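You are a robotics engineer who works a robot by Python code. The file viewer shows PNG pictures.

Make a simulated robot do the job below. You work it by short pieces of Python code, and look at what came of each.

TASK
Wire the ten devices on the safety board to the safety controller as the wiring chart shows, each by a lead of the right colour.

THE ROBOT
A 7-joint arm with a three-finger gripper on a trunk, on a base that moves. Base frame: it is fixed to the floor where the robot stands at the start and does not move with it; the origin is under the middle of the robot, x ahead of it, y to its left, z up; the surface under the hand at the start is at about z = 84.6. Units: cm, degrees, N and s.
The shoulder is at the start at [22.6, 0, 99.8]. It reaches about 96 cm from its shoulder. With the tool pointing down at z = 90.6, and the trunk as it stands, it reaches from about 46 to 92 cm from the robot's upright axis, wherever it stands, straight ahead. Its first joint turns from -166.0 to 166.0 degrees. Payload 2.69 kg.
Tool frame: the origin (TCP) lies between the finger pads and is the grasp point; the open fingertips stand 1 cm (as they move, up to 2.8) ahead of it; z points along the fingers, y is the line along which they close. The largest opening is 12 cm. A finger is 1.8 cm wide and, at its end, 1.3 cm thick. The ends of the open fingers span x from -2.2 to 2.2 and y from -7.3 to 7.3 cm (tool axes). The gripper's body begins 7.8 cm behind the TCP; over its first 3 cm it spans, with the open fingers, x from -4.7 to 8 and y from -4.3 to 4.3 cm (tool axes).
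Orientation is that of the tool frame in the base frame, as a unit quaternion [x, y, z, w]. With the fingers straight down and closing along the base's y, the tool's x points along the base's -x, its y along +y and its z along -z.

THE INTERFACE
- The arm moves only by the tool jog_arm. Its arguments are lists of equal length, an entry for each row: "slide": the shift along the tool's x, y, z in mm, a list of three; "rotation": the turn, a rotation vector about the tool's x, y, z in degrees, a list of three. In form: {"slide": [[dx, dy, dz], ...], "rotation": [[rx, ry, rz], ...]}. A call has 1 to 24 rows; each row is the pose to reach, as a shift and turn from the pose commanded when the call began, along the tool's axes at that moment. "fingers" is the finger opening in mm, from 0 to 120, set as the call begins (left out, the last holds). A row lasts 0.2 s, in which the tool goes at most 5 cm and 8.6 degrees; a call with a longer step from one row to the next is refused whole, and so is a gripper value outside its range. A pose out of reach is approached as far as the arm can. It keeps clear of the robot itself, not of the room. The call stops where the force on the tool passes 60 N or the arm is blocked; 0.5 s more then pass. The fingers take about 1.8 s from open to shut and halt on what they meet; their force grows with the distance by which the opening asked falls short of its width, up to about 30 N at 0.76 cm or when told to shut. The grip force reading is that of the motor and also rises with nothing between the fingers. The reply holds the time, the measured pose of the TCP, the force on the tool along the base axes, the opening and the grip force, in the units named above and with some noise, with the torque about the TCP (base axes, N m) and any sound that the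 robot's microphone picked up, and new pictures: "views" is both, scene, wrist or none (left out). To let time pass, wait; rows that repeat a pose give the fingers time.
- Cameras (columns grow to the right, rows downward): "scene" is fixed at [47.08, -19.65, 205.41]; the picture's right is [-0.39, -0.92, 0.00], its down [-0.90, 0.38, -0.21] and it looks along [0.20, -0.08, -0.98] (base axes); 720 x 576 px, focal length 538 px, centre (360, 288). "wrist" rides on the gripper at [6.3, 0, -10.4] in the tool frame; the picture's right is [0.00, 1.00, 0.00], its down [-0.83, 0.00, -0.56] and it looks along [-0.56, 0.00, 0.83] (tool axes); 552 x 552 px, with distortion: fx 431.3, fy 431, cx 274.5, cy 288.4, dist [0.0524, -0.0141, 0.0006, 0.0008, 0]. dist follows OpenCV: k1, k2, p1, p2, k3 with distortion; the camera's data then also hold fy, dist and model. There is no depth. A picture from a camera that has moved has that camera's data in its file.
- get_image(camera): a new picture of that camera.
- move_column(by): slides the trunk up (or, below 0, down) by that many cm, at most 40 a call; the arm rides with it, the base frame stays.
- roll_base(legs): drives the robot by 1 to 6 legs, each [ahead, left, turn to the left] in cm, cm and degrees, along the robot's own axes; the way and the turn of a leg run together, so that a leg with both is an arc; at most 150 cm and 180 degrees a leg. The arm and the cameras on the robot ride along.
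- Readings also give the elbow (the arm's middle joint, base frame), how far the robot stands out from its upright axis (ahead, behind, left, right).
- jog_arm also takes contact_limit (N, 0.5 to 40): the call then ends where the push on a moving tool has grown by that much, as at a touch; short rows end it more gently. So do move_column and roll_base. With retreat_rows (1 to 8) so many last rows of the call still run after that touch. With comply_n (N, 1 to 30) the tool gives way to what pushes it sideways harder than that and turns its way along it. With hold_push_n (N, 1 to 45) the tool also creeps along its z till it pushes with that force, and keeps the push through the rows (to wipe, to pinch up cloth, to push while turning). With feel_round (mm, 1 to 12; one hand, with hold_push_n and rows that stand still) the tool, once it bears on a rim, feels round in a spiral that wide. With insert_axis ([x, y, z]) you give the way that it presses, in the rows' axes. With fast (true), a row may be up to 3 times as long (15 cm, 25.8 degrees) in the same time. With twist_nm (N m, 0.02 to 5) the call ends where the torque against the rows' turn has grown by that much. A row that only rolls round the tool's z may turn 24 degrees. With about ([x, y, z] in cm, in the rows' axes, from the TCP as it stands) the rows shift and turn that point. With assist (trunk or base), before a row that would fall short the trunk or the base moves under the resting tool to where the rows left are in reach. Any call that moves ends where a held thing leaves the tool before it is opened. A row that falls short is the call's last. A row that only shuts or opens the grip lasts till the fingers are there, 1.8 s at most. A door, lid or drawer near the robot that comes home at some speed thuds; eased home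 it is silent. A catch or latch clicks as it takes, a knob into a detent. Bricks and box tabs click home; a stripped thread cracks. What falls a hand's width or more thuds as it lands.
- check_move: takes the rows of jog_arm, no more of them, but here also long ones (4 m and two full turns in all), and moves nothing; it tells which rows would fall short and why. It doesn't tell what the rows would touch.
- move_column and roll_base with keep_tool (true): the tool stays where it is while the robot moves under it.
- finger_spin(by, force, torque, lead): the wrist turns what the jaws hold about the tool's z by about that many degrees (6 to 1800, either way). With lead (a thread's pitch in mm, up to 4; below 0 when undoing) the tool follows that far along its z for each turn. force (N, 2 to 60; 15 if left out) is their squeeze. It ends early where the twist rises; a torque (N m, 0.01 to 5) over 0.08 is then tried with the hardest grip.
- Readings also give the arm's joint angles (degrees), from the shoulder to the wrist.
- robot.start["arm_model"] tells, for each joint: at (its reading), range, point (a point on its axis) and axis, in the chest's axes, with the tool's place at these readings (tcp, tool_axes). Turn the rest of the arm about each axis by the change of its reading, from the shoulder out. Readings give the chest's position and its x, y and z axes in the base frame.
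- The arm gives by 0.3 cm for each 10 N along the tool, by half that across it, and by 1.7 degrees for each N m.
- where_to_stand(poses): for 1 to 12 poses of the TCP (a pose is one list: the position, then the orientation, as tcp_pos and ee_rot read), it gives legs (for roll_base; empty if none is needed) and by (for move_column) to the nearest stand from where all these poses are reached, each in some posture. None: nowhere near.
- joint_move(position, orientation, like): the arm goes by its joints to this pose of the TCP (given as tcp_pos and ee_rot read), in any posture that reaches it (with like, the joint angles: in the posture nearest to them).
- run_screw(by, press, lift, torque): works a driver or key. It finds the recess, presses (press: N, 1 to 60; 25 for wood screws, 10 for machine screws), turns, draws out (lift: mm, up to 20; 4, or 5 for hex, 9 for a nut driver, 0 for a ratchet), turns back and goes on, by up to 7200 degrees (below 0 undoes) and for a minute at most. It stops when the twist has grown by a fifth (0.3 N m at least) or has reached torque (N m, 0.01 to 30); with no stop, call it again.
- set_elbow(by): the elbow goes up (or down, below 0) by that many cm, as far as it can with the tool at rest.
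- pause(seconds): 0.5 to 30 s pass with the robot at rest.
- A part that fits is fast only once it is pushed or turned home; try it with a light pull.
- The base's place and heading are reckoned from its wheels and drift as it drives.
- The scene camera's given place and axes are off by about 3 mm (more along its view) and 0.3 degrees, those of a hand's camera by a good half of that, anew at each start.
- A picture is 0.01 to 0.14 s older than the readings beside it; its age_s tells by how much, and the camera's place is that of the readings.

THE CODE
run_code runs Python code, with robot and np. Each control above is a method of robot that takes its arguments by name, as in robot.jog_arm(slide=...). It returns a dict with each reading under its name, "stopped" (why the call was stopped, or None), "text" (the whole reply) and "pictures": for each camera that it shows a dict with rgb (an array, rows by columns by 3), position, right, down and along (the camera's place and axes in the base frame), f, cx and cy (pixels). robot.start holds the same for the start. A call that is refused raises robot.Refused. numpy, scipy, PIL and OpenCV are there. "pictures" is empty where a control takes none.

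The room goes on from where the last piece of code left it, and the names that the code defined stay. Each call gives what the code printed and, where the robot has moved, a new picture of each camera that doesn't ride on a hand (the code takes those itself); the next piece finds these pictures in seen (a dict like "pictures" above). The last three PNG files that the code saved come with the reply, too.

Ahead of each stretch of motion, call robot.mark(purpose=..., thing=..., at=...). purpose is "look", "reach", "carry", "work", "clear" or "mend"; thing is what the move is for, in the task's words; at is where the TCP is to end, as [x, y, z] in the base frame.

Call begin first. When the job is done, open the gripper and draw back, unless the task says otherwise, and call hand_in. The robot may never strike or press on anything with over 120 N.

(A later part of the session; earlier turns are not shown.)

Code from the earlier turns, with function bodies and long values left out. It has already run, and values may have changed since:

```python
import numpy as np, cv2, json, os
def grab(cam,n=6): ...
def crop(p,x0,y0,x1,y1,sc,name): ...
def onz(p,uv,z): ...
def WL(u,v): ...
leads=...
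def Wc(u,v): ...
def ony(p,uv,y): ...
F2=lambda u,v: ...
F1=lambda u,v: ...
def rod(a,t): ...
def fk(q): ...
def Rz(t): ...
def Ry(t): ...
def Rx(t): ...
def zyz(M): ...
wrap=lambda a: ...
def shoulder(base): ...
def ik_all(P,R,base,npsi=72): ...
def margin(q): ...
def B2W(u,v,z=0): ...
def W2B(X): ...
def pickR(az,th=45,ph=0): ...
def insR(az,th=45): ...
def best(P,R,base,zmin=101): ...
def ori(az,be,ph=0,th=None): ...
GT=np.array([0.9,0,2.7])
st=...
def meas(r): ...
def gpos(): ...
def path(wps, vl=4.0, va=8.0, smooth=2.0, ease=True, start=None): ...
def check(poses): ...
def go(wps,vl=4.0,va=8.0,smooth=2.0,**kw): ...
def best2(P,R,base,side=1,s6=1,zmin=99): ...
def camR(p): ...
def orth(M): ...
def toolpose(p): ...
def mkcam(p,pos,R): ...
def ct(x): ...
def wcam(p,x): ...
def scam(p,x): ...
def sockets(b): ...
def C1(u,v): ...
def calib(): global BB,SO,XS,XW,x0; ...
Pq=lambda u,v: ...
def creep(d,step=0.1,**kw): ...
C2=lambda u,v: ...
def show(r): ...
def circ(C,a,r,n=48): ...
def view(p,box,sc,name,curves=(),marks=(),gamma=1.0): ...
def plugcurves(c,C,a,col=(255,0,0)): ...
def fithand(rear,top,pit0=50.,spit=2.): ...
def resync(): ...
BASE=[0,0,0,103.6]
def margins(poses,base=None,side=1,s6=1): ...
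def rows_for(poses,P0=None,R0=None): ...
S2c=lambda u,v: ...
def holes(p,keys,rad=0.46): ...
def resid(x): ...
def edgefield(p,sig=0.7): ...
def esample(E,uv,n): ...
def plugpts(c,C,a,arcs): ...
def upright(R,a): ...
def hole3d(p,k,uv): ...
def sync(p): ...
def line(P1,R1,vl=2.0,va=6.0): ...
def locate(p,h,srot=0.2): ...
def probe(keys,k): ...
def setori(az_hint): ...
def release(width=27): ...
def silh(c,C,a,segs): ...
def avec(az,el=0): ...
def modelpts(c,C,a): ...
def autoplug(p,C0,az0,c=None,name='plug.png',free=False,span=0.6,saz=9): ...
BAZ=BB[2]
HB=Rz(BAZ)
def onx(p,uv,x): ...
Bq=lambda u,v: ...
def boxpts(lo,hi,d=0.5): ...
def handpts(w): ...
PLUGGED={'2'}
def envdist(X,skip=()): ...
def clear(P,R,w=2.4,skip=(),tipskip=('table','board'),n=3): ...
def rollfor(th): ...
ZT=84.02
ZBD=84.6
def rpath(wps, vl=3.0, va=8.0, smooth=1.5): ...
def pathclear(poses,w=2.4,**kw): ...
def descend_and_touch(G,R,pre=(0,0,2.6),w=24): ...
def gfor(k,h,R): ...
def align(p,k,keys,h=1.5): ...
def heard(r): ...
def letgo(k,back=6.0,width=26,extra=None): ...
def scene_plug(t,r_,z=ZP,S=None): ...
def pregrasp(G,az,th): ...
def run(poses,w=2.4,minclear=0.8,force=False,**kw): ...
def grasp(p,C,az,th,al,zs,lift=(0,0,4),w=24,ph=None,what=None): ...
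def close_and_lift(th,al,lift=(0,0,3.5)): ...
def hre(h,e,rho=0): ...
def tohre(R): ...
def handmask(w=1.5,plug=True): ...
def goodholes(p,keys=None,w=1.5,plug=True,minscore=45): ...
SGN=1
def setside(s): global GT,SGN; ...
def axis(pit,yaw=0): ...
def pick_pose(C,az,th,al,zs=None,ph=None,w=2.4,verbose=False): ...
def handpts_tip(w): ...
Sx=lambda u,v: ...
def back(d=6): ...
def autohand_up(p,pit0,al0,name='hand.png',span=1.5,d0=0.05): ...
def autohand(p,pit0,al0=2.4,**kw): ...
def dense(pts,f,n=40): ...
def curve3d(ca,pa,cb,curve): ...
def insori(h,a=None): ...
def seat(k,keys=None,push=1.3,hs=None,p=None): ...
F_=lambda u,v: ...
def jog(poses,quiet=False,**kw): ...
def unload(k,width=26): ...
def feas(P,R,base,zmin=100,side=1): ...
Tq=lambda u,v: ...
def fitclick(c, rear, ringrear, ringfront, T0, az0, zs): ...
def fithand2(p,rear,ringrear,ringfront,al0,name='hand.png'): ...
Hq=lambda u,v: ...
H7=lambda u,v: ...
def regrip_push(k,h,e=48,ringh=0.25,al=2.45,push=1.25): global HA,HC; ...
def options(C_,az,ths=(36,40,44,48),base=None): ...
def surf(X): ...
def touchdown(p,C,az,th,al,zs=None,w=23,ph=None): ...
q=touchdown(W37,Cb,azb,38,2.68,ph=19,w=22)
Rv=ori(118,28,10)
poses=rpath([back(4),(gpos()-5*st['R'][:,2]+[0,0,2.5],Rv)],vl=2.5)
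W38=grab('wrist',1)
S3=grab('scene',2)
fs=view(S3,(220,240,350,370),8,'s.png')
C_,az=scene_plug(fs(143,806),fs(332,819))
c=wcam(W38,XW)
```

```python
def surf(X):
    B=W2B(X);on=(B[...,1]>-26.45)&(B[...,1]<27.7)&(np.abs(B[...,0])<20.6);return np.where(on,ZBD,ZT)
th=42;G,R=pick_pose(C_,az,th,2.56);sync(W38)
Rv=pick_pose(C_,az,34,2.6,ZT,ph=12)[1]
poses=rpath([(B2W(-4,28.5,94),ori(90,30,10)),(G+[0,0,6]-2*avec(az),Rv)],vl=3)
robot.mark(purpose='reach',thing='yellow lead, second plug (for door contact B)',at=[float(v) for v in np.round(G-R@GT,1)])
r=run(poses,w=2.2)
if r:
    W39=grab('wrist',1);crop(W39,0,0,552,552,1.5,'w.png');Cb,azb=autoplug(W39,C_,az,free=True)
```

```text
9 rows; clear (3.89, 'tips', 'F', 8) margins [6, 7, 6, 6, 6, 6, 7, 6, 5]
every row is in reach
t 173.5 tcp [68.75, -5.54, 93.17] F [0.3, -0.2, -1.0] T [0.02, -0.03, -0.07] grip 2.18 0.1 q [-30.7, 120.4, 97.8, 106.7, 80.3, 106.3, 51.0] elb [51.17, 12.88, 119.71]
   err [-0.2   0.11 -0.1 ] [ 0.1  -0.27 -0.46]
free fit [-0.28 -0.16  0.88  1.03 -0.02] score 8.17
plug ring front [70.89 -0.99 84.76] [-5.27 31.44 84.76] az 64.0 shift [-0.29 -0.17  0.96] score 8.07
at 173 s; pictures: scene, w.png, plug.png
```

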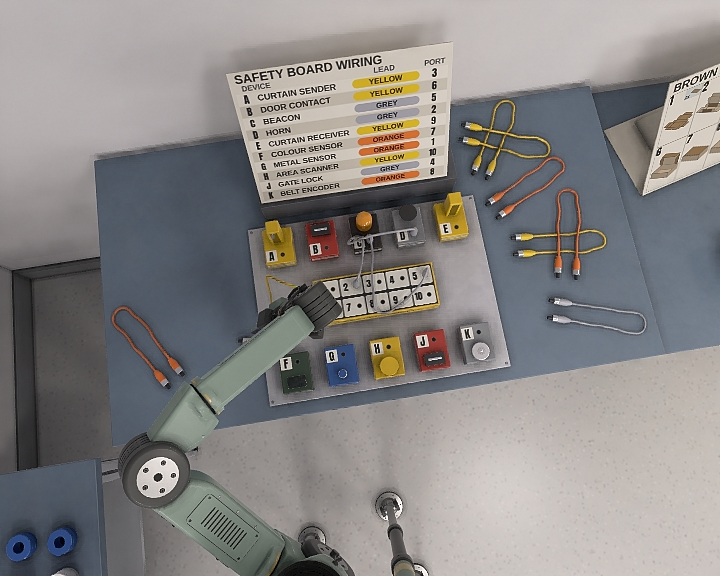

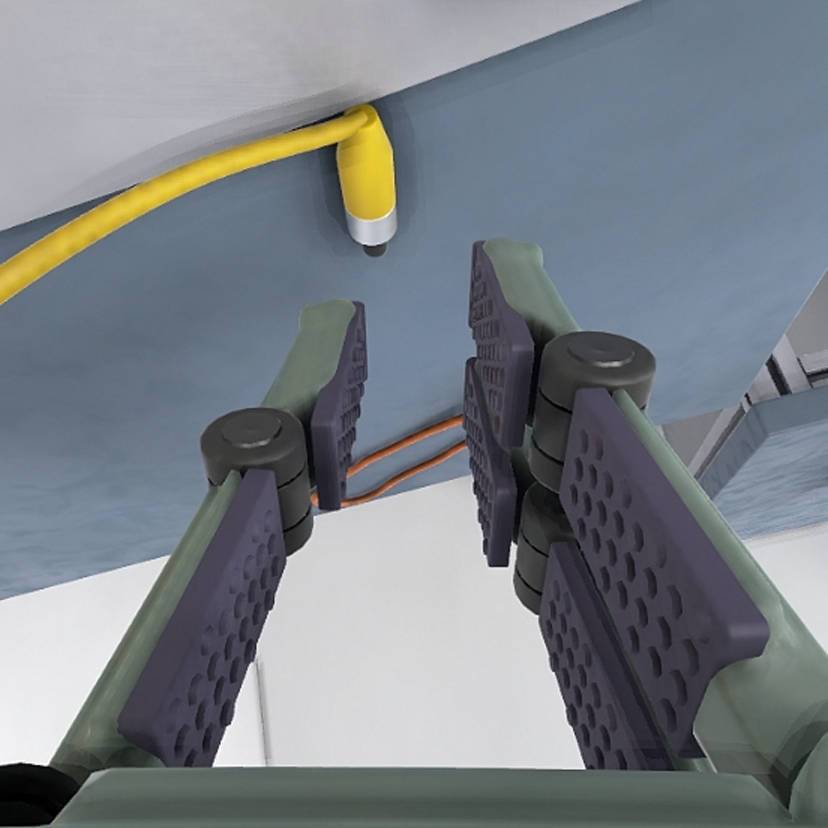

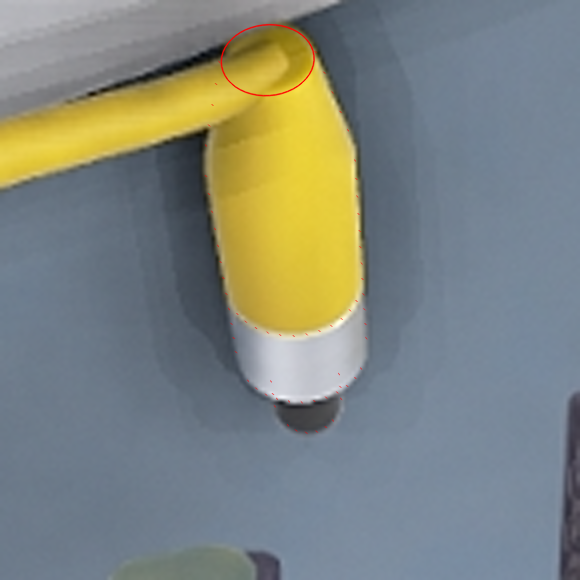

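```python
def touchdown(p,C,az,th,al,zs=None,w=23,ph=None,fw=-0.3):
    sync(p);G,R=pick_pose(C,az,th,al,zs,ph=ph,w=w/10,verbose=True)
    q=descend_and_touch(G,R,pre=np.array([0,0,2.4])+fw*avec(az),w=w)
    if q is None: return None
    view(q,(170,100,390,320),3,'touch.png',plugcurves(wcam(q,XW),C,avec(az)))
    return q
q=touchdown(W39,Cb,azb,42,2.5,ph=19,w=22,fw=0.6)
if q is not None: C3,az3=autoplug(q,Cb,azb,span=0.3,saz=6,free=True)
```

```text
roll 19 depth 0.04
clear (0.86, 'cam', 'ctl', 4) margin 5
every row is in reach
t 174.8 tcp [69.79, -4.42, 87.62] F [-1.1, -0.1, 0.0] T [0.0, 0.0, 0.02] grip 2.18 0.1 q [-23.3, 115.5, 108.5, 103.2, 85.7, 109.1, 51.7] elb [54.09, 9.96, 116.38]
   err [-0.25  0.2   0.08] [-0.28  0.25  0.1 ]
t 176.7 tcp [69.87, -4.44, 87.2] F [-0.1, 0.2, 1.0] T [0.03, -0.05, 0.0] grip 2.18 0.1 q [-22.9, 115.2, 109.1, 103.3, 86.1, 109.1, 51.1] elb [54.37, 9.8, 116.28]
   extra {'stopped in row 7': "the force on the tool changed by as much as was asked; the commanded pose now lies on the row's line, as far along as the tool got"} 
   err [-0.17  0.18  0.46] [0.12 0.08 0.  ]
grip point - plan [-0.01  0.07 -0.11] [ 0.    0.   -0.12]
free fit [-0.02 -0.   -0.06 -0.38 -0.02] score 5.65
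plug ring front [70.85 -1.07 84.76] [-5.29 31.35 84.76] az 64.1 shift [-0.09 -0.01  0.18] score 5.58
at 177 s; pictures: scene, touch.png, plug.png
```

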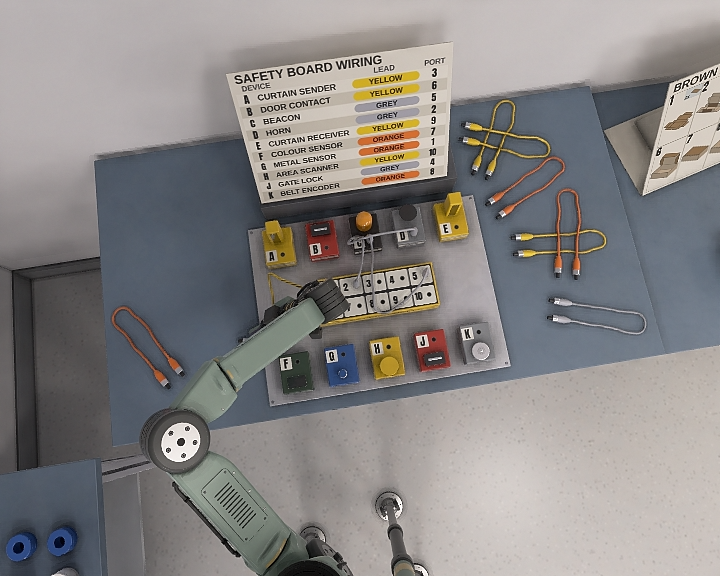

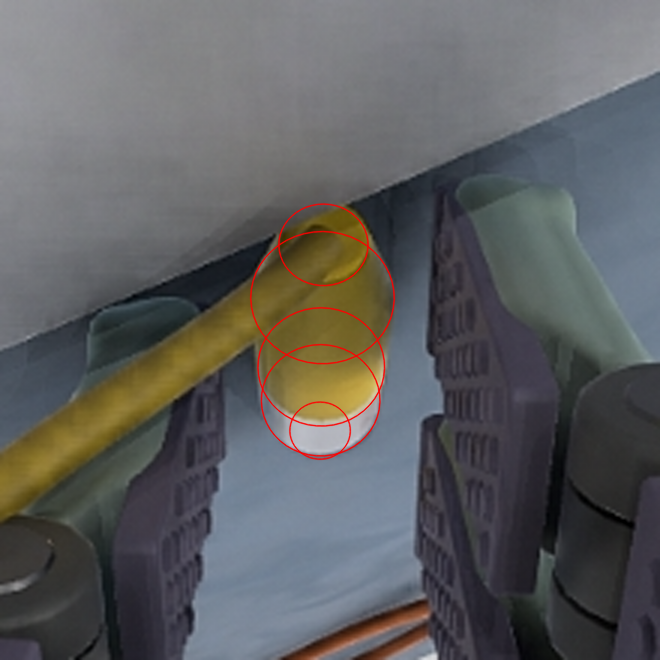

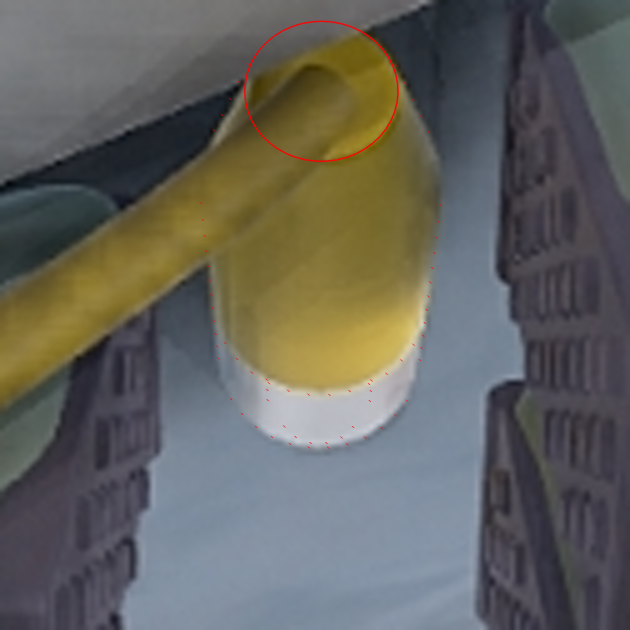

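```python
robot.mark(purpose='carry',thing='yellow lead, second plug to door contact B',at=[float(v) for v in np.round(SO['B']+[0,0,4],1)])
W40,HC,HA=close_and_lift(42,2.38,lift=None)
if HC is not None:
    Ri=insori(-32);print(clear(SO['B']-Ri@HC,Ri,1.5),clear(SO['B']-Ri@HC,Ri,2.6,tipskip=('B',)))
    wps=[(gpos()+HB@[0,0.5,4],st['R']),(B2W(-3,27,96),ori(85,45,5)),(B2W(4,19,101),ori(120,85,0)),(B2W(10,12,98.5),Ri),(gfor('B',5.0,Ri),Ri)]
    poses=rpath(wps,vl=3.0)
    r=run(poses,w=1.5,minclear=0.5)
    if r:
        W41=grab('wrist',1);crop(W41,0,0,552,552,2,'w.png');S2=grab('scene',1);crop(S2,190,190,400,390,5,'s.png');HC2,HA2=autohand(W41,41.5,2.38)
```

```text
t 177.4 tcp [69.87, -4.45, 87.2] F [0.8, -1.2, -0.4] T [-0.01, -0.02, 0.01] grip 1.47 30.4 q [-22.9, 115.2, 109.1, 103.3, 86.1, 109.1, 51.1] elb [54.37, 9.8, 116.28]
   extra {'mean force': [-0.23, -0.12, 0.15]} 
   err [-0.17  0.17  0.13] [0.12 0.08 0.  ]
in hand: pitch 41.9 yaw -0.6 along 2.57 depth 0.07 y 0.02 score 6.45 [-1.06 -0.01  4.36]
[(0.42, 'tips', 'B'), (2.21, 'tips', 'Btop'), (2.8, 'links', 'ctl')] [(1.96, 'tips', 'Btop'), (2.69, 'links', 'ctl'), (2.79, 'tips', 'ctl')]
20 rows; clear (1.3, 'cam', 'ctl', 0) margins [6, 6, 6, 7, 8, 9, 11, 13, 14, 17, 20, 23, 27, 31, 33, 38, 38, 38, 39, 40]
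every row is in reach
t 181.9 tcp [80.99, -23.91, 97.01] F [1.4, -0.4, -0.9] T [-0.02, 0.0, -0.04] grip 1.47 29.8 q [-41.2, 106.9, 86.6, 106.2, 92.8, 44.0, -28.5] elb [51.13, 19.94, 112.68]
   err [-0.07  0.2   0.14] [ 0.16  0.37 -0.16]
in hand: pitch 41.7 yaw -0.8 along 2.56 depth 0.08 y 0.01 score 7.21 [-1.06 -0.02  4.35]
at 182 s; pictures: scene, w.png, s.png, hand.png
```

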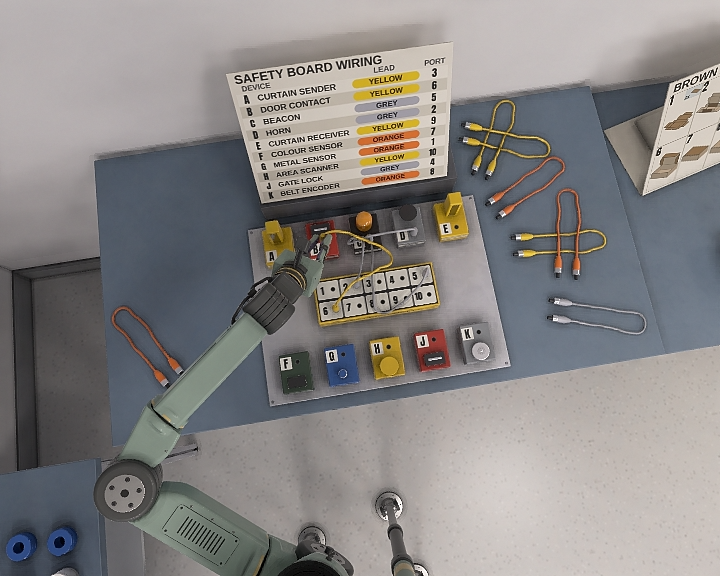

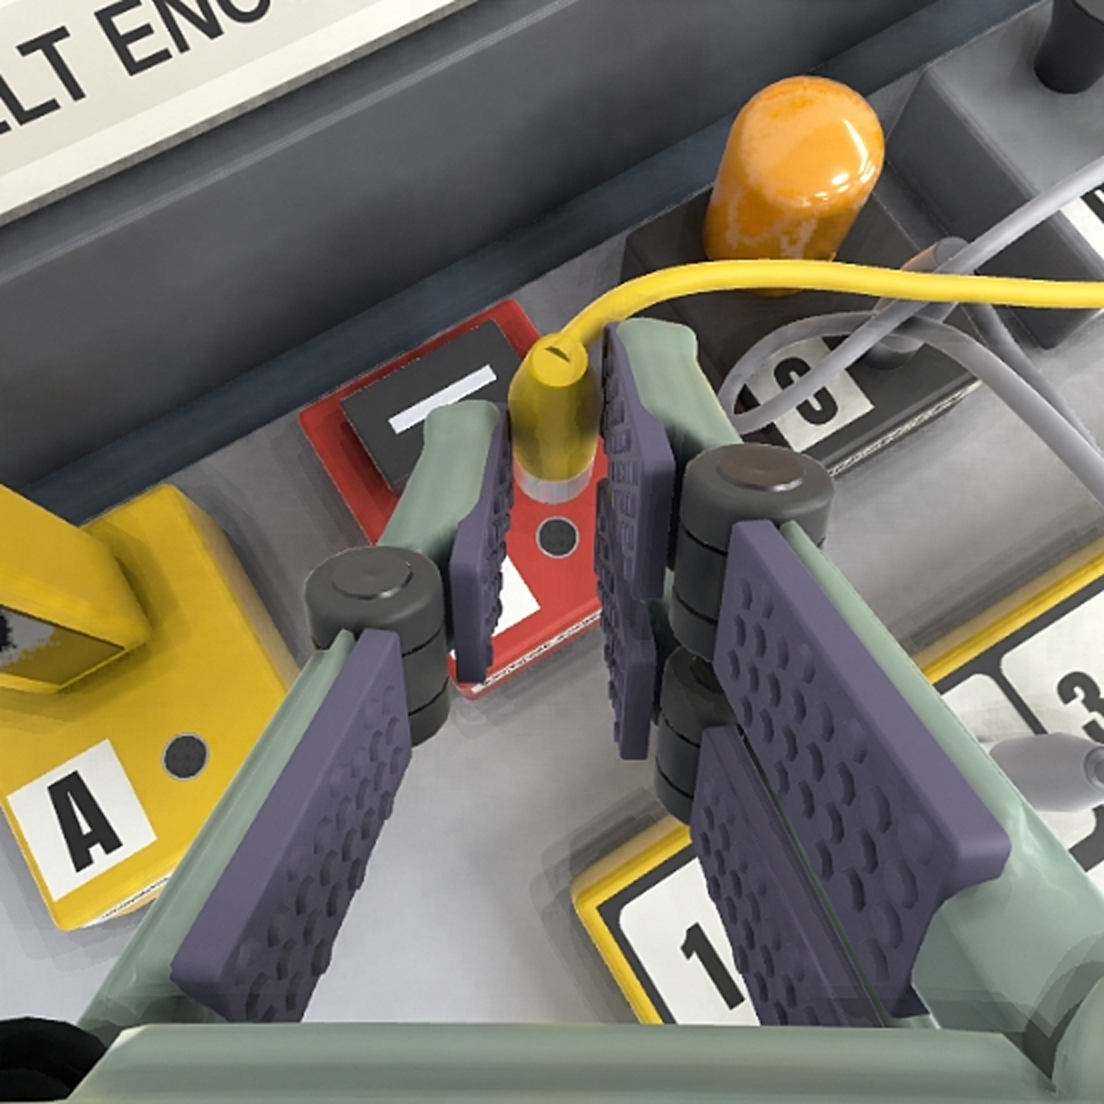

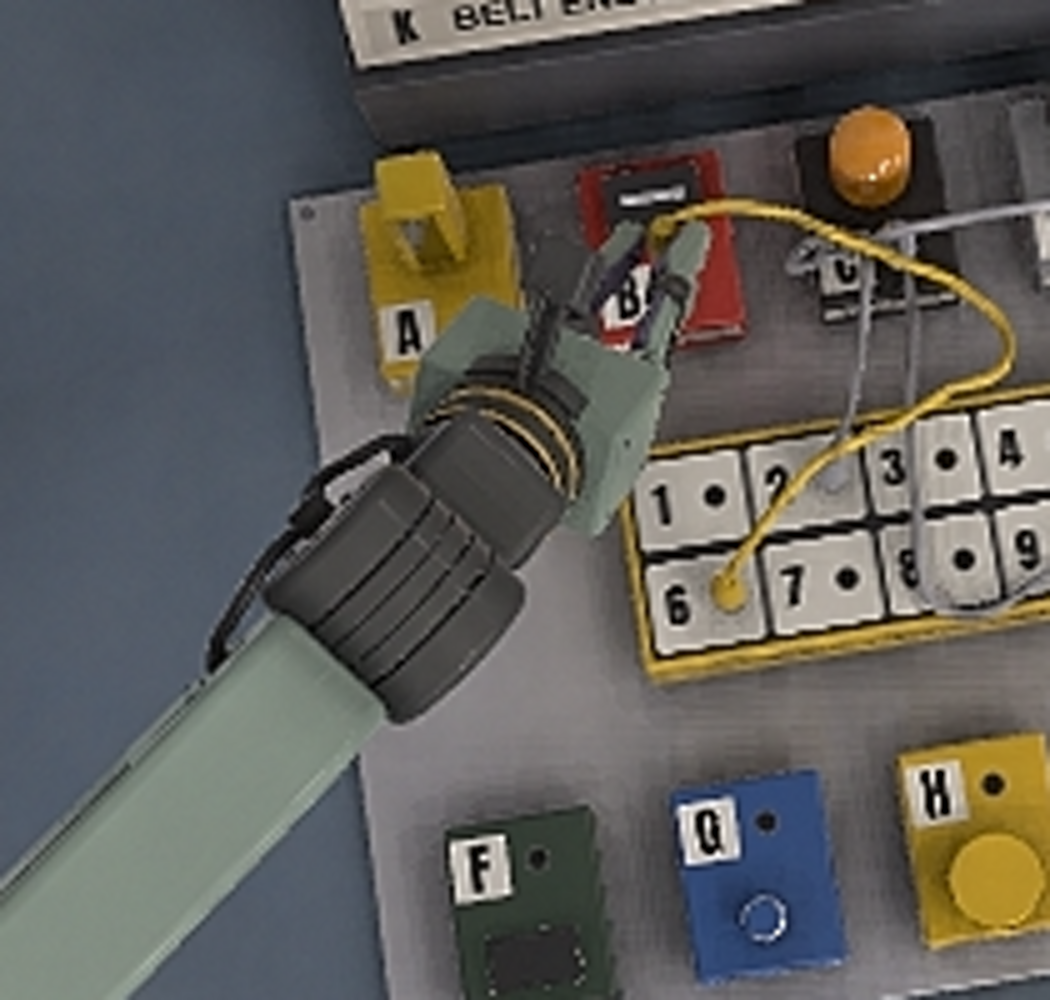

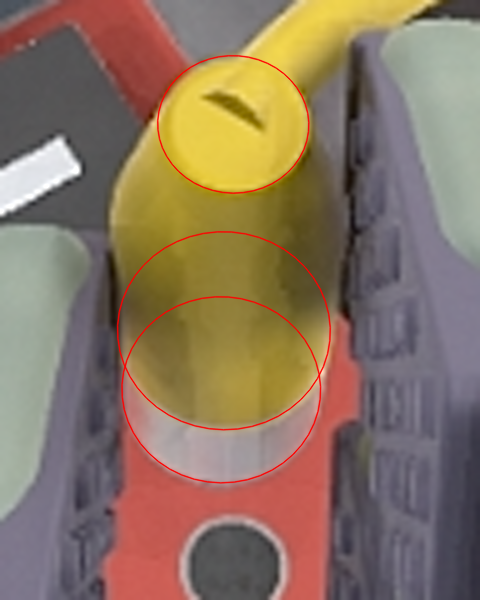

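```python
import inspect
names=['grab','crop','view','onz','proj','tri','wcam','scam','toolpose','sync','gpos','setside','ori','hre','tohre','insori','gfor','avec','rpath','line','creep','jog','run','margins','best2','feas','clear','pathclear','scene_plug','options','pick_pose','pregrasp','autoplug','fitclick','touchdown','close_and_lift','grasp','autohand','fithand2','goodholes','locate','align','seat','heard','unload','back','regrip_push','curve3d']
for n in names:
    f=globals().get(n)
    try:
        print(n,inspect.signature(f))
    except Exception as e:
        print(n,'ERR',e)
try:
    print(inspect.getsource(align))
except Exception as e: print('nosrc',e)
print(st['last']['text'])
from PIL import Image
Image.fromarray(W41['rgb']).resize((1104,1104),Image.LANCZOS).save('w41.png')
```

```text
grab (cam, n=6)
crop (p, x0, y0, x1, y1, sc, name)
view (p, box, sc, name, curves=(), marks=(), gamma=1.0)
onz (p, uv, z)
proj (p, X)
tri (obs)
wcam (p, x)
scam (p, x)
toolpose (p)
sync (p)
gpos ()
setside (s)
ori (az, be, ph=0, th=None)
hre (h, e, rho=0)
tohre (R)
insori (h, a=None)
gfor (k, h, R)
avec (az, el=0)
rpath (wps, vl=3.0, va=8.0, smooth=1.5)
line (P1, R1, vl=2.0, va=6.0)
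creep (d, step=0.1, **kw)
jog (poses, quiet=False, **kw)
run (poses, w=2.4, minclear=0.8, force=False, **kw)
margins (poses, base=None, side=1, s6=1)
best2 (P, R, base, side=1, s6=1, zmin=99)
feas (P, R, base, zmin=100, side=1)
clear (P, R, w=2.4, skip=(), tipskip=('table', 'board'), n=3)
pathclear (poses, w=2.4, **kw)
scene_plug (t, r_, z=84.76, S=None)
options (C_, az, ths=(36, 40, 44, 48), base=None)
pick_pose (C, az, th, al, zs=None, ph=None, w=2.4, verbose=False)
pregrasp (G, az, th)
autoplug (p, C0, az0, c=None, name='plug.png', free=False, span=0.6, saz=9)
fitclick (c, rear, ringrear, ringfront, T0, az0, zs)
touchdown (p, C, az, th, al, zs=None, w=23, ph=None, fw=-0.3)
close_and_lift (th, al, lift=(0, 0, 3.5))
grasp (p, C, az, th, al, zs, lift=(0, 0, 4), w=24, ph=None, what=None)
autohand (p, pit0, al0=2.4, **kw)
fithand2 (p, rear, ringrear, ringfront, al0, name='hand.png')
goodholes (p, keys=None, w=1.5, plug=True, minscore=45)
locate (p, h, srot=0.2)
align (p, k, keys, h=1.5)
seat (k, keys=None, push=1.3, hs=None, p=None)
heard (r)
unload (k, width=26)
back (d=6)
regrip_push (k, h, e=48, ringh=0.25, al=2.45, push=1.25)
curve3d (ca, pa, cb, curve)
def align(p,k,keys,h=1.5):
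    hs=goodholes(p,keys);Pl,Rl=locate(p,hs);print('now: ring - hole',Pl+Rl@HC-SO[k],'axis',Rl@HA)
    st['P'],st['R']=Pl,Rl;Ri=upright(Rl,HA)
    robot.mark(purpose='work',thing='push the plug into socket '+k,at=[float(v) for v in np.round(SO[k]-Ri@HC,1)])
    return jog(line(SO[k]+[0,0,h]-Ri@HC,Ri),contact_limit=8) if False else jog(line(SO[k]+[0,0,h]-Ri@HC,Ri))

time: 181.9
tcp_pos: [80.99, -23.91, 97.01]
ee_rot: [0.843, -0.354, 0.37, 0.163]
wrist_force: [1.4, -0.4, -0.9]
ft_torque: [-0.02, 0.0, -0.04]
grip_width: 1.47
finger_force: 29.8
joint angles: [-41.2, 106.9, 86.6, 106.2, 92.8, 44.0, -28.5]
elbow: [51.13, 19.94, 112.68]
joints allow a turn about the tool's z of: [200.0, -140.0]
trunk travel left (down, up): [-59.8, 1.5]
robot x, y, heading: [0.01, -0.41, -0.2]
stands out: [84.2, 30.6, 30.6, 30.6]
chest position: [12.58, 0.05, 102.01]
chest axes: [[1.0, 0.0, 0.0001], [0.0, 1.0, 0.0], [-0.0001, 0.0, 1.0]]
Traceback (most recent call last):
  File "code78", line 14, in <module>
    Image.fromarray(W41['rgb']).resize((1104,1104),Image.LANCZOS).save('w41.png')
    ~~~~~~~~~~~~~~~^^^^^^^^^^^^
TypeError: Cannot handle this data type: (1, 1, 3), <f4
at 182 s; pictures: none, as the robot has not moved
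```

```python
print(HC,HA,SGN,PLUGGED)
print(leads)
view(W41,(0,0,552,552),2,'w41.png');
S=grab('scene',6);view(S,(200,0,720,576),2,'s.png');
```

```text
[-1.06 -0.01  4.36] [-0.74 -0.01  0.67] 1 {'2', '5', 'D', '6', 'C'}
{'g1': [((212.6, 171.6), (215.0, 191.6)), ((229.2, 168.6), (231.8, 189.0))], 'g2': [((186.8, 257.6), (194.4, 279.0)), ((209.4, 254.2), (206.6, 277.0))], 'y1': [((225.6, 382.0), (214.6, 361.6)), ((238.2, 373.0), (223.6, 354.0))], 'o1': [((169.0, 388.2), (154.6, 370.0)), ((183.0, 375.6), (168.8, 357.6))], 'y2': [((460.6, 124.0), (482.2, 128.0)), ((458.0, 138.8), (480.0, 142.8))], 'y3': [((472.0, 174.2), (479.8, 155.2)), ((485.8, 179.0), (494.6, 159.6))], 'o2': [((485.0, 204.6), (503.6, 192.0)), ((495.4, 218.0), (514.6, 205.0))], 'o3': [((557.6, 277.6), (558.4, 255.2)), ((575.6, 279.6), (576.6, 257.2))], 'y4': [((510.6, 237.2), (533.2, 236.2)), ((512.4, 253.8), (535.2, 252.2))], 'g3': [((548.0, 299.4), (572.0, 302.8)), ((546.6, 317.0), (570.8, 320.4))]}
at 182 s; pictures: w41.png, s.png
```

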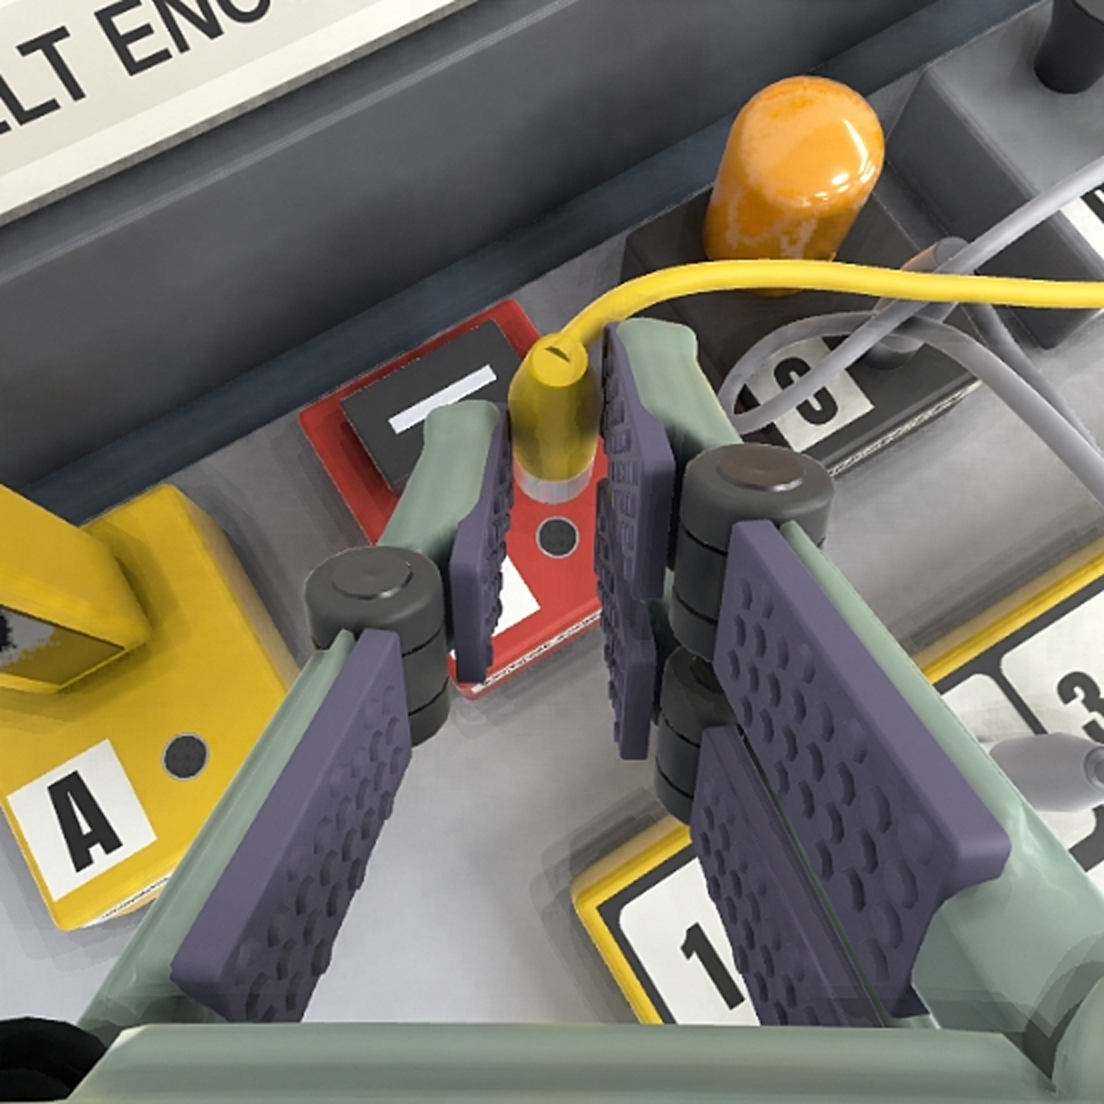

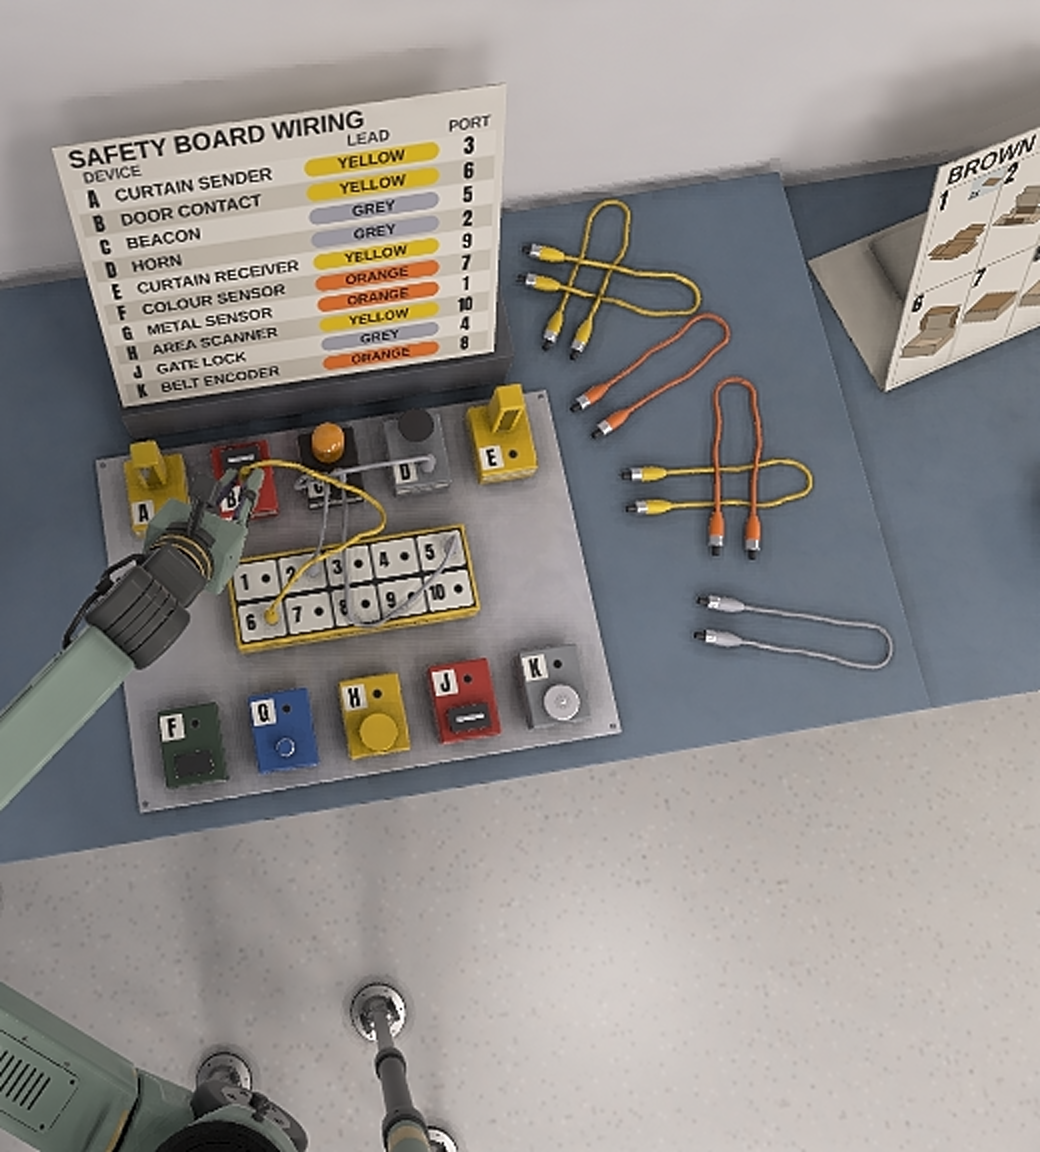

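```python
r=align(W41,'B',None)
p=seat('B');print(heard(st['last']))
view(p,(120,60,440,380),3,'w.png');
```

```text
holes {'B': ([0.01, 0.08], 98)}
locate shift [-0.01 -0.08  0.   -0.    0.   -0.  ] res 0.00
now: ring - hole [0.05 0.23 5.14] axis [-0.01  0.   -1.  ]
t 183.0 tcp [80.91, -24.21, 93.35] F [-0.6, 0.6, 0.0] T [-0.01, -0.01, 0.01] grip 1.47 30.0 q [-40.7, 104.6, 90.3, 107.8, 98.9, 41.2, -32.0] elb [51.31, 20.05, 111.23]
   err [-0.15 -0.1  -0.02] [-0.06 -0.04  0.08]
holes {'A': ([-0.0, 0.07], 85)}
locate shift [ 0.   -0.07 -0.   -0.    0.   -0.  ] res 0.00
ring - hole [ 0.11 -0.01  1.53]
t 185.1 tcp [80.8, -24.15, 92.37] F [-0.4, 0.1, 3.7] T [-0.06, -0.06, 0.03] grip 1.47 29.9 q [-40.9, 104.0, 91.0, 108.4, 100.6, 40.6, -33.0] elb [51.07, 20.24, 110.93]
   err [-0.26 -0.05 -0.09] [-0.1  -0.28  0.04]
t 187.8 tcp [80.81, -24.16, 91.66] F [-0.3, 1.5, 18.0] T [-0.25, -0.33, 0.05] grip 1.47 29.5 q [-41.2, 102.7, 92.1, 109.2, 104.0, 39.2, -34.7] elb [51.18, 20.23, 109.87]
   extra {'heard': 'snap'} 
   err [-0.25 -0.06  1.1 ] [-0.88 -1.34 -0.11]
snap
at 188 s; pictures: scene, w.png
```

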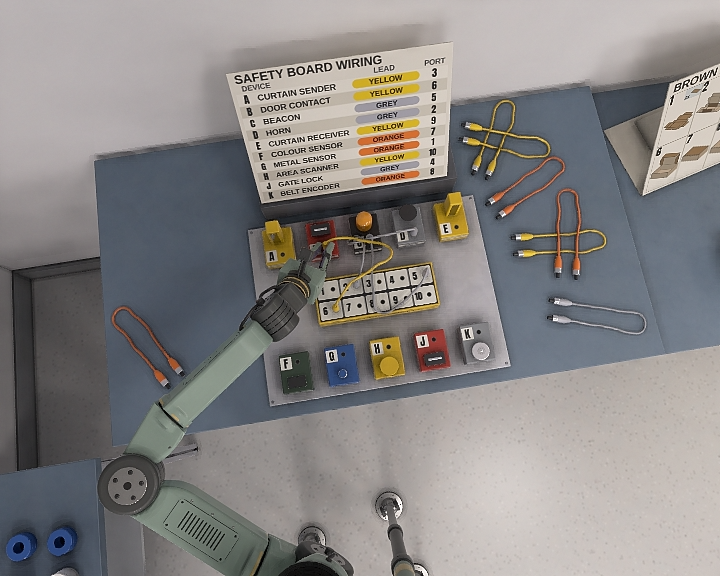

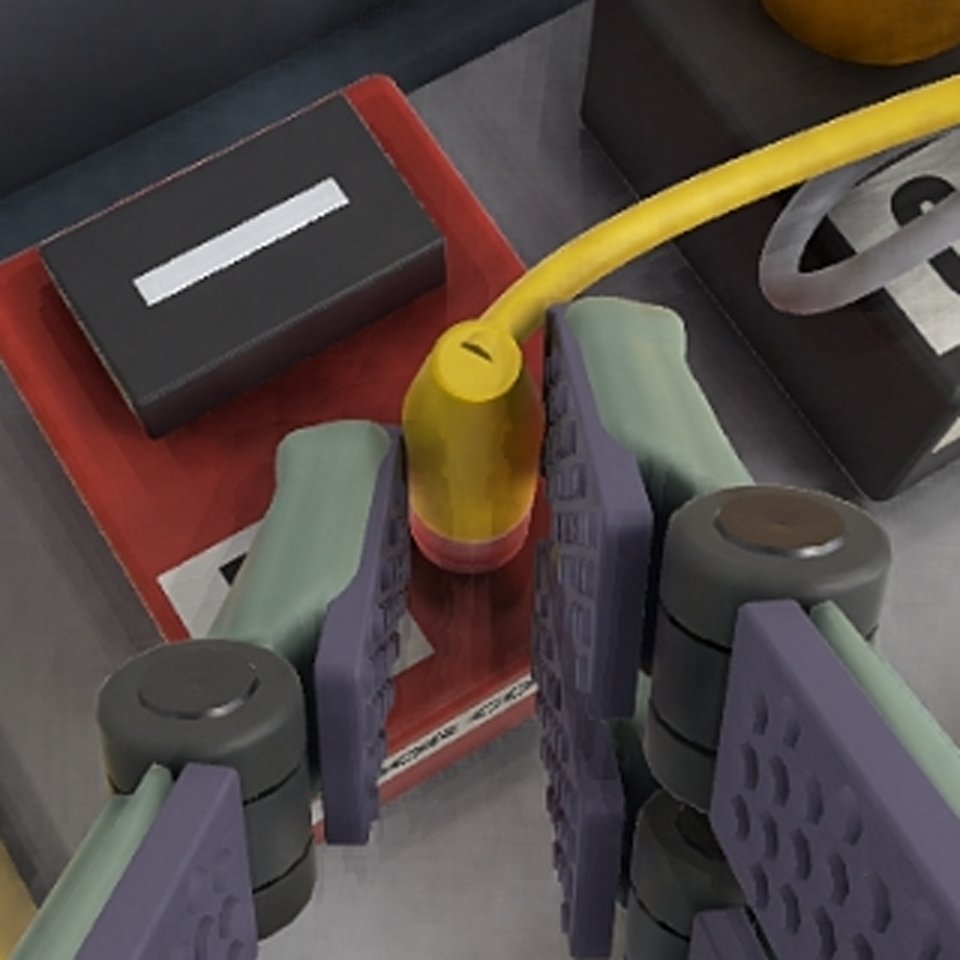

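```python
import linecache
ks=[k for k in linecache.cache if k.startswith('code')]
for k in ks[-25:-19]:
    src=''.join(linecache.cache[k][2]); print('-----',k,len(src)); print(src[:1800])
S=grab('scene',6);fs=view(S,(100,290,220,410),8,'s.png')
for j in (0,1):
    C_,az=scene_plug(*leads['o1'][j]);print(W2B(C_),az-BAZ);options(C_,az)
```

```text
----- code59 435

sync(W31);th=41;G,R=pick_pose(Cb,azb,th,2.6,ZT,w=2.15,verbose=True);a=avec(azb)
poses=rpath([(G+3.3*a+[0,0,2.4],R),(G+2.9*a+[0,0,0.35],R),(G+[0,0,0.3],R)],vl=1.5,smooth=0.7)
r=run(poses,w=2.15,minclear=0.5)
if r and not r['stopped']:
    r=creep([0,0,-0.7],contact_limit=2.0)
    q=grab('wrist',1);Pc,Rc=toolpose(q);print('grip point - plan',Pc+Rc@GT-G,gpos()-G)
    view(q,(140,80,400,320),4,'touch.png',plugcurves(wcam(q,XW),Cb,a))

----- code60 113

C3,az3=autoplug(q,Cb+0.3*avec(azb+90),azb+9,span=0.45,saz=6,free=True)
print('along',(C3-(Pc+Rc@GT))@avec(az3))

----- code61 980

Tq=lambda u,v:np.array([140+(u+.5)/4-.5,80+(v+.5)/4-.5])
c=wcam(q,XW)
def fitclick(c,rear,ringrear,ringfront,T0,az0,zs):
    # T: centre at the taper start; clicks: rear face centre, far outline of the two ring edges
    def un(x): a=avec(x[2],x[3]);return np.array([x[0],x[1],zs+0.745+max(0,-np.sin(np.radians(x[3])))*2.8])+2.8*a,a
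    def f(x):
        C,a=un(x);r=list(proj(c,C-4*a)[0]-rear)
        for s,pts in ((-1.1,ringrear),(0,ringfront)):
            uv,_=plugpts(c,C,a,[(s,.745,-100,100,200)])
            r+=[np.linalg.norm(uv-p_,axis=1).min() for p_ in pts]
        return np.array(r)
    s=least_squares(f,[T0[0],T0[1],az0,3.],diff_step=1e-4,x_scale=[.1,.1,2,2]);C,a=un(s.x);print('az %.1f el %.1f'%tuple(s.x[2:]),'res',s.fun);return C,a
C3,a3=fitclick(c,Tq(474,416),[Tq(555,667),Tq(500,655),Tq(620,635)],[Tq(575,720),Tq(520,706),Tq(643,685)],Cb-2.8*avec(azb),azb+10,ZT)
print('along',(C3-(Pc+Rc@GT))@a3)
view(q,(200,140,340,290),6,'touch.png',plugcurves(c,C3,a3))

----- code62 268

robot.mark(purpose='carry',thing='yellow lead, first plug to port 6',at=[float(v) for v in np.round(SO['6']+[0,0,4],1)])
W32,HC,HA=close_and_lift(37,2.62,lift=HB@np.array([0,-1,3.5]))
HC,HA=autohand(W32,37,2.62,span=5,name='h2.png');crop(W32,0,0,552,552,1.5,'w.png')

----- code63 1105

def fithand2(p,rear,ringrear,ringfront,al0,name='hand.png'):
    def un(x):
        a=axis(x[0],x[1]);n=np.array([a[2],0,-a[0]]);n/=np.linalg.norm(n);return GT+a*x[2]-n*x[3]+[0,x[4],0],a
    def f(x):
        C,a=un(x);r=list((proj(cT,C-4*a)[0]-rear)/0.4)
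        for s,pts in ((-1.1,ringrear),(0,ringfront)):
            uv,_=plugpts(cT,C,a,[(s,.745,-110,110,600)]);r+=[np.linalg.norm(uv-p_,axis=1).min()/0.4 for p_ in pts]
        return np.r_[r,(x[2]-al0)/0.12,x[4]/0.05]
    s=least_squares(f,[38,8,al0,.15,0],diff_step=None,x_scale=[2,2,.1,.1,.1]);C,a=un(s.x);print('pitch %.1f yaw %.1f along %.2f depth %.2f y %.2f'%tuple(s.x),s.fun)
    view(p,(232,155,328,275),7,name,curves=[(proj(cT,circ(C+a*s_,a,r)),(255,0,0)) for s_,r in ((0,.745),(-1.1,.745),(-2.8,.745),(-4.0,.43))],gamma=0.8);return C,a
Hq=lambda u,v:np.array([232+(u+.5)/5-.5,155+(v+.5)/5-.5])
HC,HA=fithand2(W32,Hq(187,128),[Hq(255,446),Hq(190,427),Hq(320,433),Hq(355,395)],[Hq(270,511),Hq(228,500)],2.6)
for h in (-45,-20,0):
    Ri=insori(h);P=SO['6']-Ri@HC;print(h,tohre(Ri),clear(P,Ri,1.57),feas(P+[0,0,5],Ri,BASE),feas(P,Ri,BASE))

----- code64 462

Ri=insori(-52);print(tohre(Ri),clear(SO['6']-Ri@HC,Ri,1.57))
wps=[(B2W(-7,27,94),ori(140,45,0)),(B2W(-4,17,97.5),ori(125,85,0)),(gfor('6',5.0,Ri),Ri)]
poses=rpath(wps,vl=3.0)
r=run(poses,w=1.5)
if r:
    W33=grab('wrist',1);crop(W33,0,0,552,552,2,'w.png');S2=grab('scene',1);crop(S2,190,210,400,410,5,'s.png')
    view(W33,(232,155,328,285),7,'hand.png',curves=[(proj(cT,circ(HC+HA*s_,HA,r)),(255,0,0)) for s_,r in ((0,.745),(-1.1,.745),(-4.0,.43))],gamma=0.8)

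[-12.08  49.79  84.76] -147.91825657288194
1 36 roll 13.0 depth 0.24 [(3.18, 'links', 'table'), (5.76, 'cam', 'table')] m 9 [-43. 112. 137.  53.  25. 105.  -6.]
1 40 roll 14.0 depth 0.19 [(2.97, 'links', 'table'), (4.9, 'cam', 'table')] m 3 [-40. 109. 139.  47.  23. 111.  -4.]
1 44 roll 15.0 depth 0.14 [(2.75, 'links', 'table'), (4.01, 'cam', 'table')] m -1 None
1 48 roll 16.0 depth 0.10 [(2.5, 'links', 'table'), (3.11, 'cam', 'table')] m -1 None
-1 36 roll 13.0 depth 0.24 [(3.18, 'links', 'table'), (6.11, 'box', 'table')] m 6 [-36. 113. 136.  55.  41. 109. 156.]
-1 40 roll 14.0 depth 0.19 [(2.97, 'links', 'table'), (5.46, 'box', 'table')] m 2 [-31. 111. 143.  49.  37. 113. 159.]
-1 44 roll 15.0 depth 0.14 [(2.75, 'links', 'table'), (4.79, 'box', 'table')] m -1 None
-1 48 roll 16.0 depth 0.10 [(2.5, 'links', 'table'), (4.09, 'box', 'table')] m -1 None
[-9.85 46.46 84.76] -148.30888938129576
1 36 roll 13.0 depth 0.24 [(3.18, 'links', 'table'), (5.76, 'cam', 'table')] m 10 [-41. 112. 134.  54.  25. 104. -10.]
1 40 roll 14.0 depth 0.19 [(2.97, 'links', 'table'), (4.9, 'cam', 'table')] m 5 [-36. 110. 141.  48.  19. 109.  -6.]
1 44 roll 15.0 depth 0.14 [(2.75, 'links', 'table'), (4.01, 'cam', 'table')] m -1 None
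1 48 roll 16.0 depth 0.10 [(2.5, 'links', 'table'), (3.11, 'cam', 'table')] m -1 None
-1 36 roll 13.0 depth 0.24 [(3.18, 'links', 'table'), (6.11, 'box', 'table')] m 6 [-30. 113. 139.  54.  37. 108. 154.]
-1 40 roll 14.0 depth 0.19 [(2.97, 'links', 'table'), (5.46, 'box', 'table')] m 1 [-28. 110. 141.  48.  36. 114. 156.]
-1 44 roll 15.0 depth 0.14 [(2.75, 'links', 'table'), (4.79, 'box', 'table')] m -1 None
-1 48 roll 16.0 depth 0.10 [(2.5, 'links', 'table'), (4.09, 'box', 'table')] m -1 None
at 188 s; pictures: s.png
```

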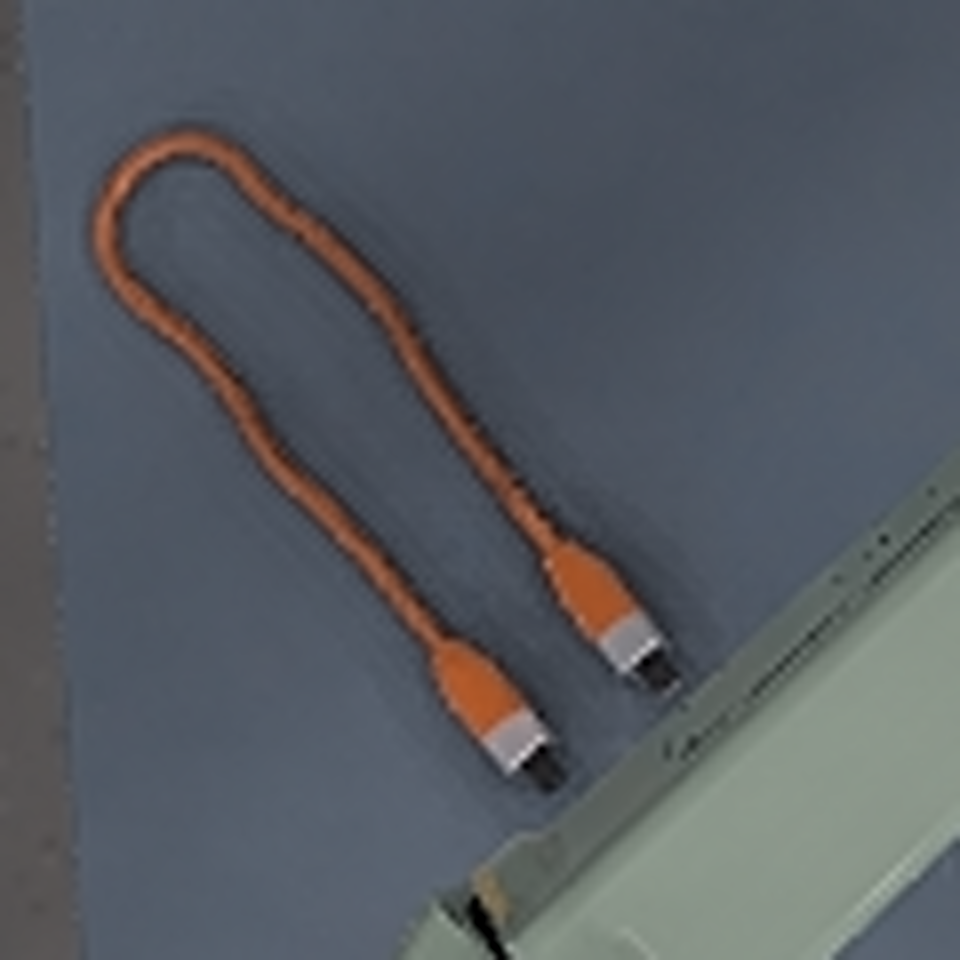

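```python
unload('B')
setside(1);th=38
C_,az=scene_plug(*leads['o1'][1]);G,R=pick_pose(C_,az,th,2.7,ZT,verbose=True)
Rv=pick_pose(C_,az,32,2.6,ZT,ph=10)[1]
poses=rpath([back(7),(B2W(0,31,101),ori(170,50,0)),(G+[0,0,6]-2*avec(az),Rv)],vl=3.5)
print(pathclear(poses,2.6),margins(poses));check(poses)
check(poses+[(G-R@GT,R)])
Ri=hre(-90,38)
for k in '1G':
    print(k,[(h,feas(SO[k]+[0,0,4]-hre(h,38)@GT,hre(h,38),BASE),clear(SO[k]+[0,0,2.7]-hre(h,38)@GT,hre(h,38),2.6,tipskip=('ctl','G'),n=1)) for h in (-120,-90,-60,-45,-30,0)])
```

```text
t 188.3 tcp [80.85, -24.18, 91.69] F [1.6, -0.6, 6.5] T [-0.17, -0.23, 0.0] grip 1.47 29.6 q [-41.0, 103.1, 91.8, 108.8, 102.7, 39.9, -33.9] elb [51.45, 20.58, 109.96]
   err [-0.21 -0.08  0.23] [-0.39 -0.72 -0.01]
roll 14.0 depth 0.21
(0.83, 'tips', 'plugB', 0) [36, 33, 31, 33, 32, 29, 25, 20, 17, 14, 10, 11, 10, 10, 9, 8, 7, 6]
every row is in reach
every row is in reach
1 [(-120, 21, [(1.49, 'tips', 'plug6')]), (-90, 38, [(1.27, 'tips', 'plug6')]), (-60, 32, [(0.65, 'tips', 'plug6')]), (-45, 23, [(-0.09, 'tips', 'plug6')]), (-30, 16, [(-0.55, 'tips', 'plug6')]), (0, 14, [(0.55, 'tips', 'plug6')])]
G [(-120, 31, [(1.02, 'tips', 'Gtop')]), (-90, 26, [(0.77, 'tips', 'Gtop')]), (-60, 6, [(-0.14, 'tips', 'Gtop')]), (-45, -1, [(-0.96, 'tips', 'Gtop')]), (-30, -1, [(-0.81, 'tips', 'Gtop')]), (0, -1, [(0.29, 'tips', 'Gtop')])]
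at 189 s; pictures: scene
```

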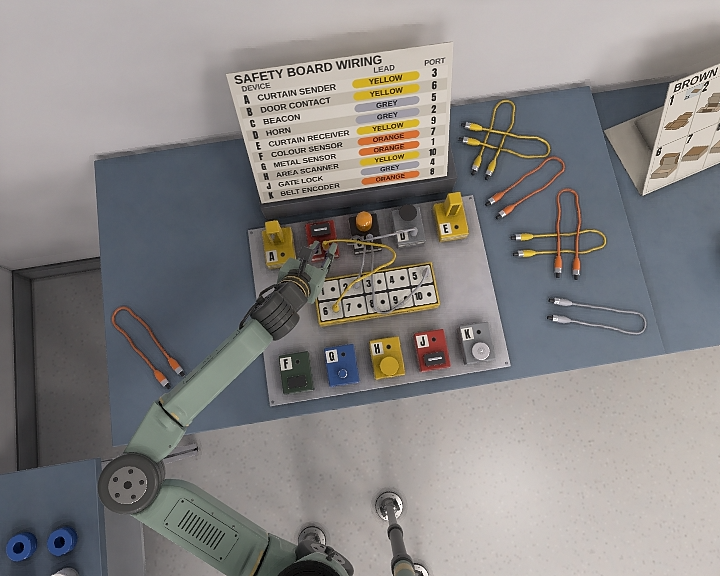

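```python
robot.mark(purpose='reach',thing='orange lead, first plug (for port 1)',at=[float(v) for v in np.round(G-R@GT,1)])
r=run(poses,w=2.6,minclear=0.5,fingers=24)
if r:
    W42=grab('wrist',1);crop(W42,0,0,552,552,1.5,'w.png');Cb,azb=autoplug(W42,C_,az,free=True)
```

```text
18 rows; clear (0.83, 'tips', 'plugB', 0) margins [36, 33, 31, 33, 32, 29, 25, 20, 17, 14, 10, 11, 10, 10, 9, 8, 7, 6]
every row is in reach
t 193.4 tcp [74.57, 16.59, 93.31] F [0.4, 0.3, 0.3] T [-0.02, 0.0, -0.03] grip 2.42 0.0 q [-44.9, 108.6, 108.1, 50.5, 43.5, 115.5, -22.6] elb [49.33, 22.1, 112.32]
   err [-0.41 -0.17  0.04] [0.43 0.5  0.69]
free fit [ 0.42  0.03  0.92  1.2  -0.02] score 6.59
plug ring front [69.62 14.52 84.76] [-10.18  46.2   84.76] az -161.0 shift [0.42 0.02 1.01] score 6.53
at 193 s; pictures: scene, w.png, plug.png
```

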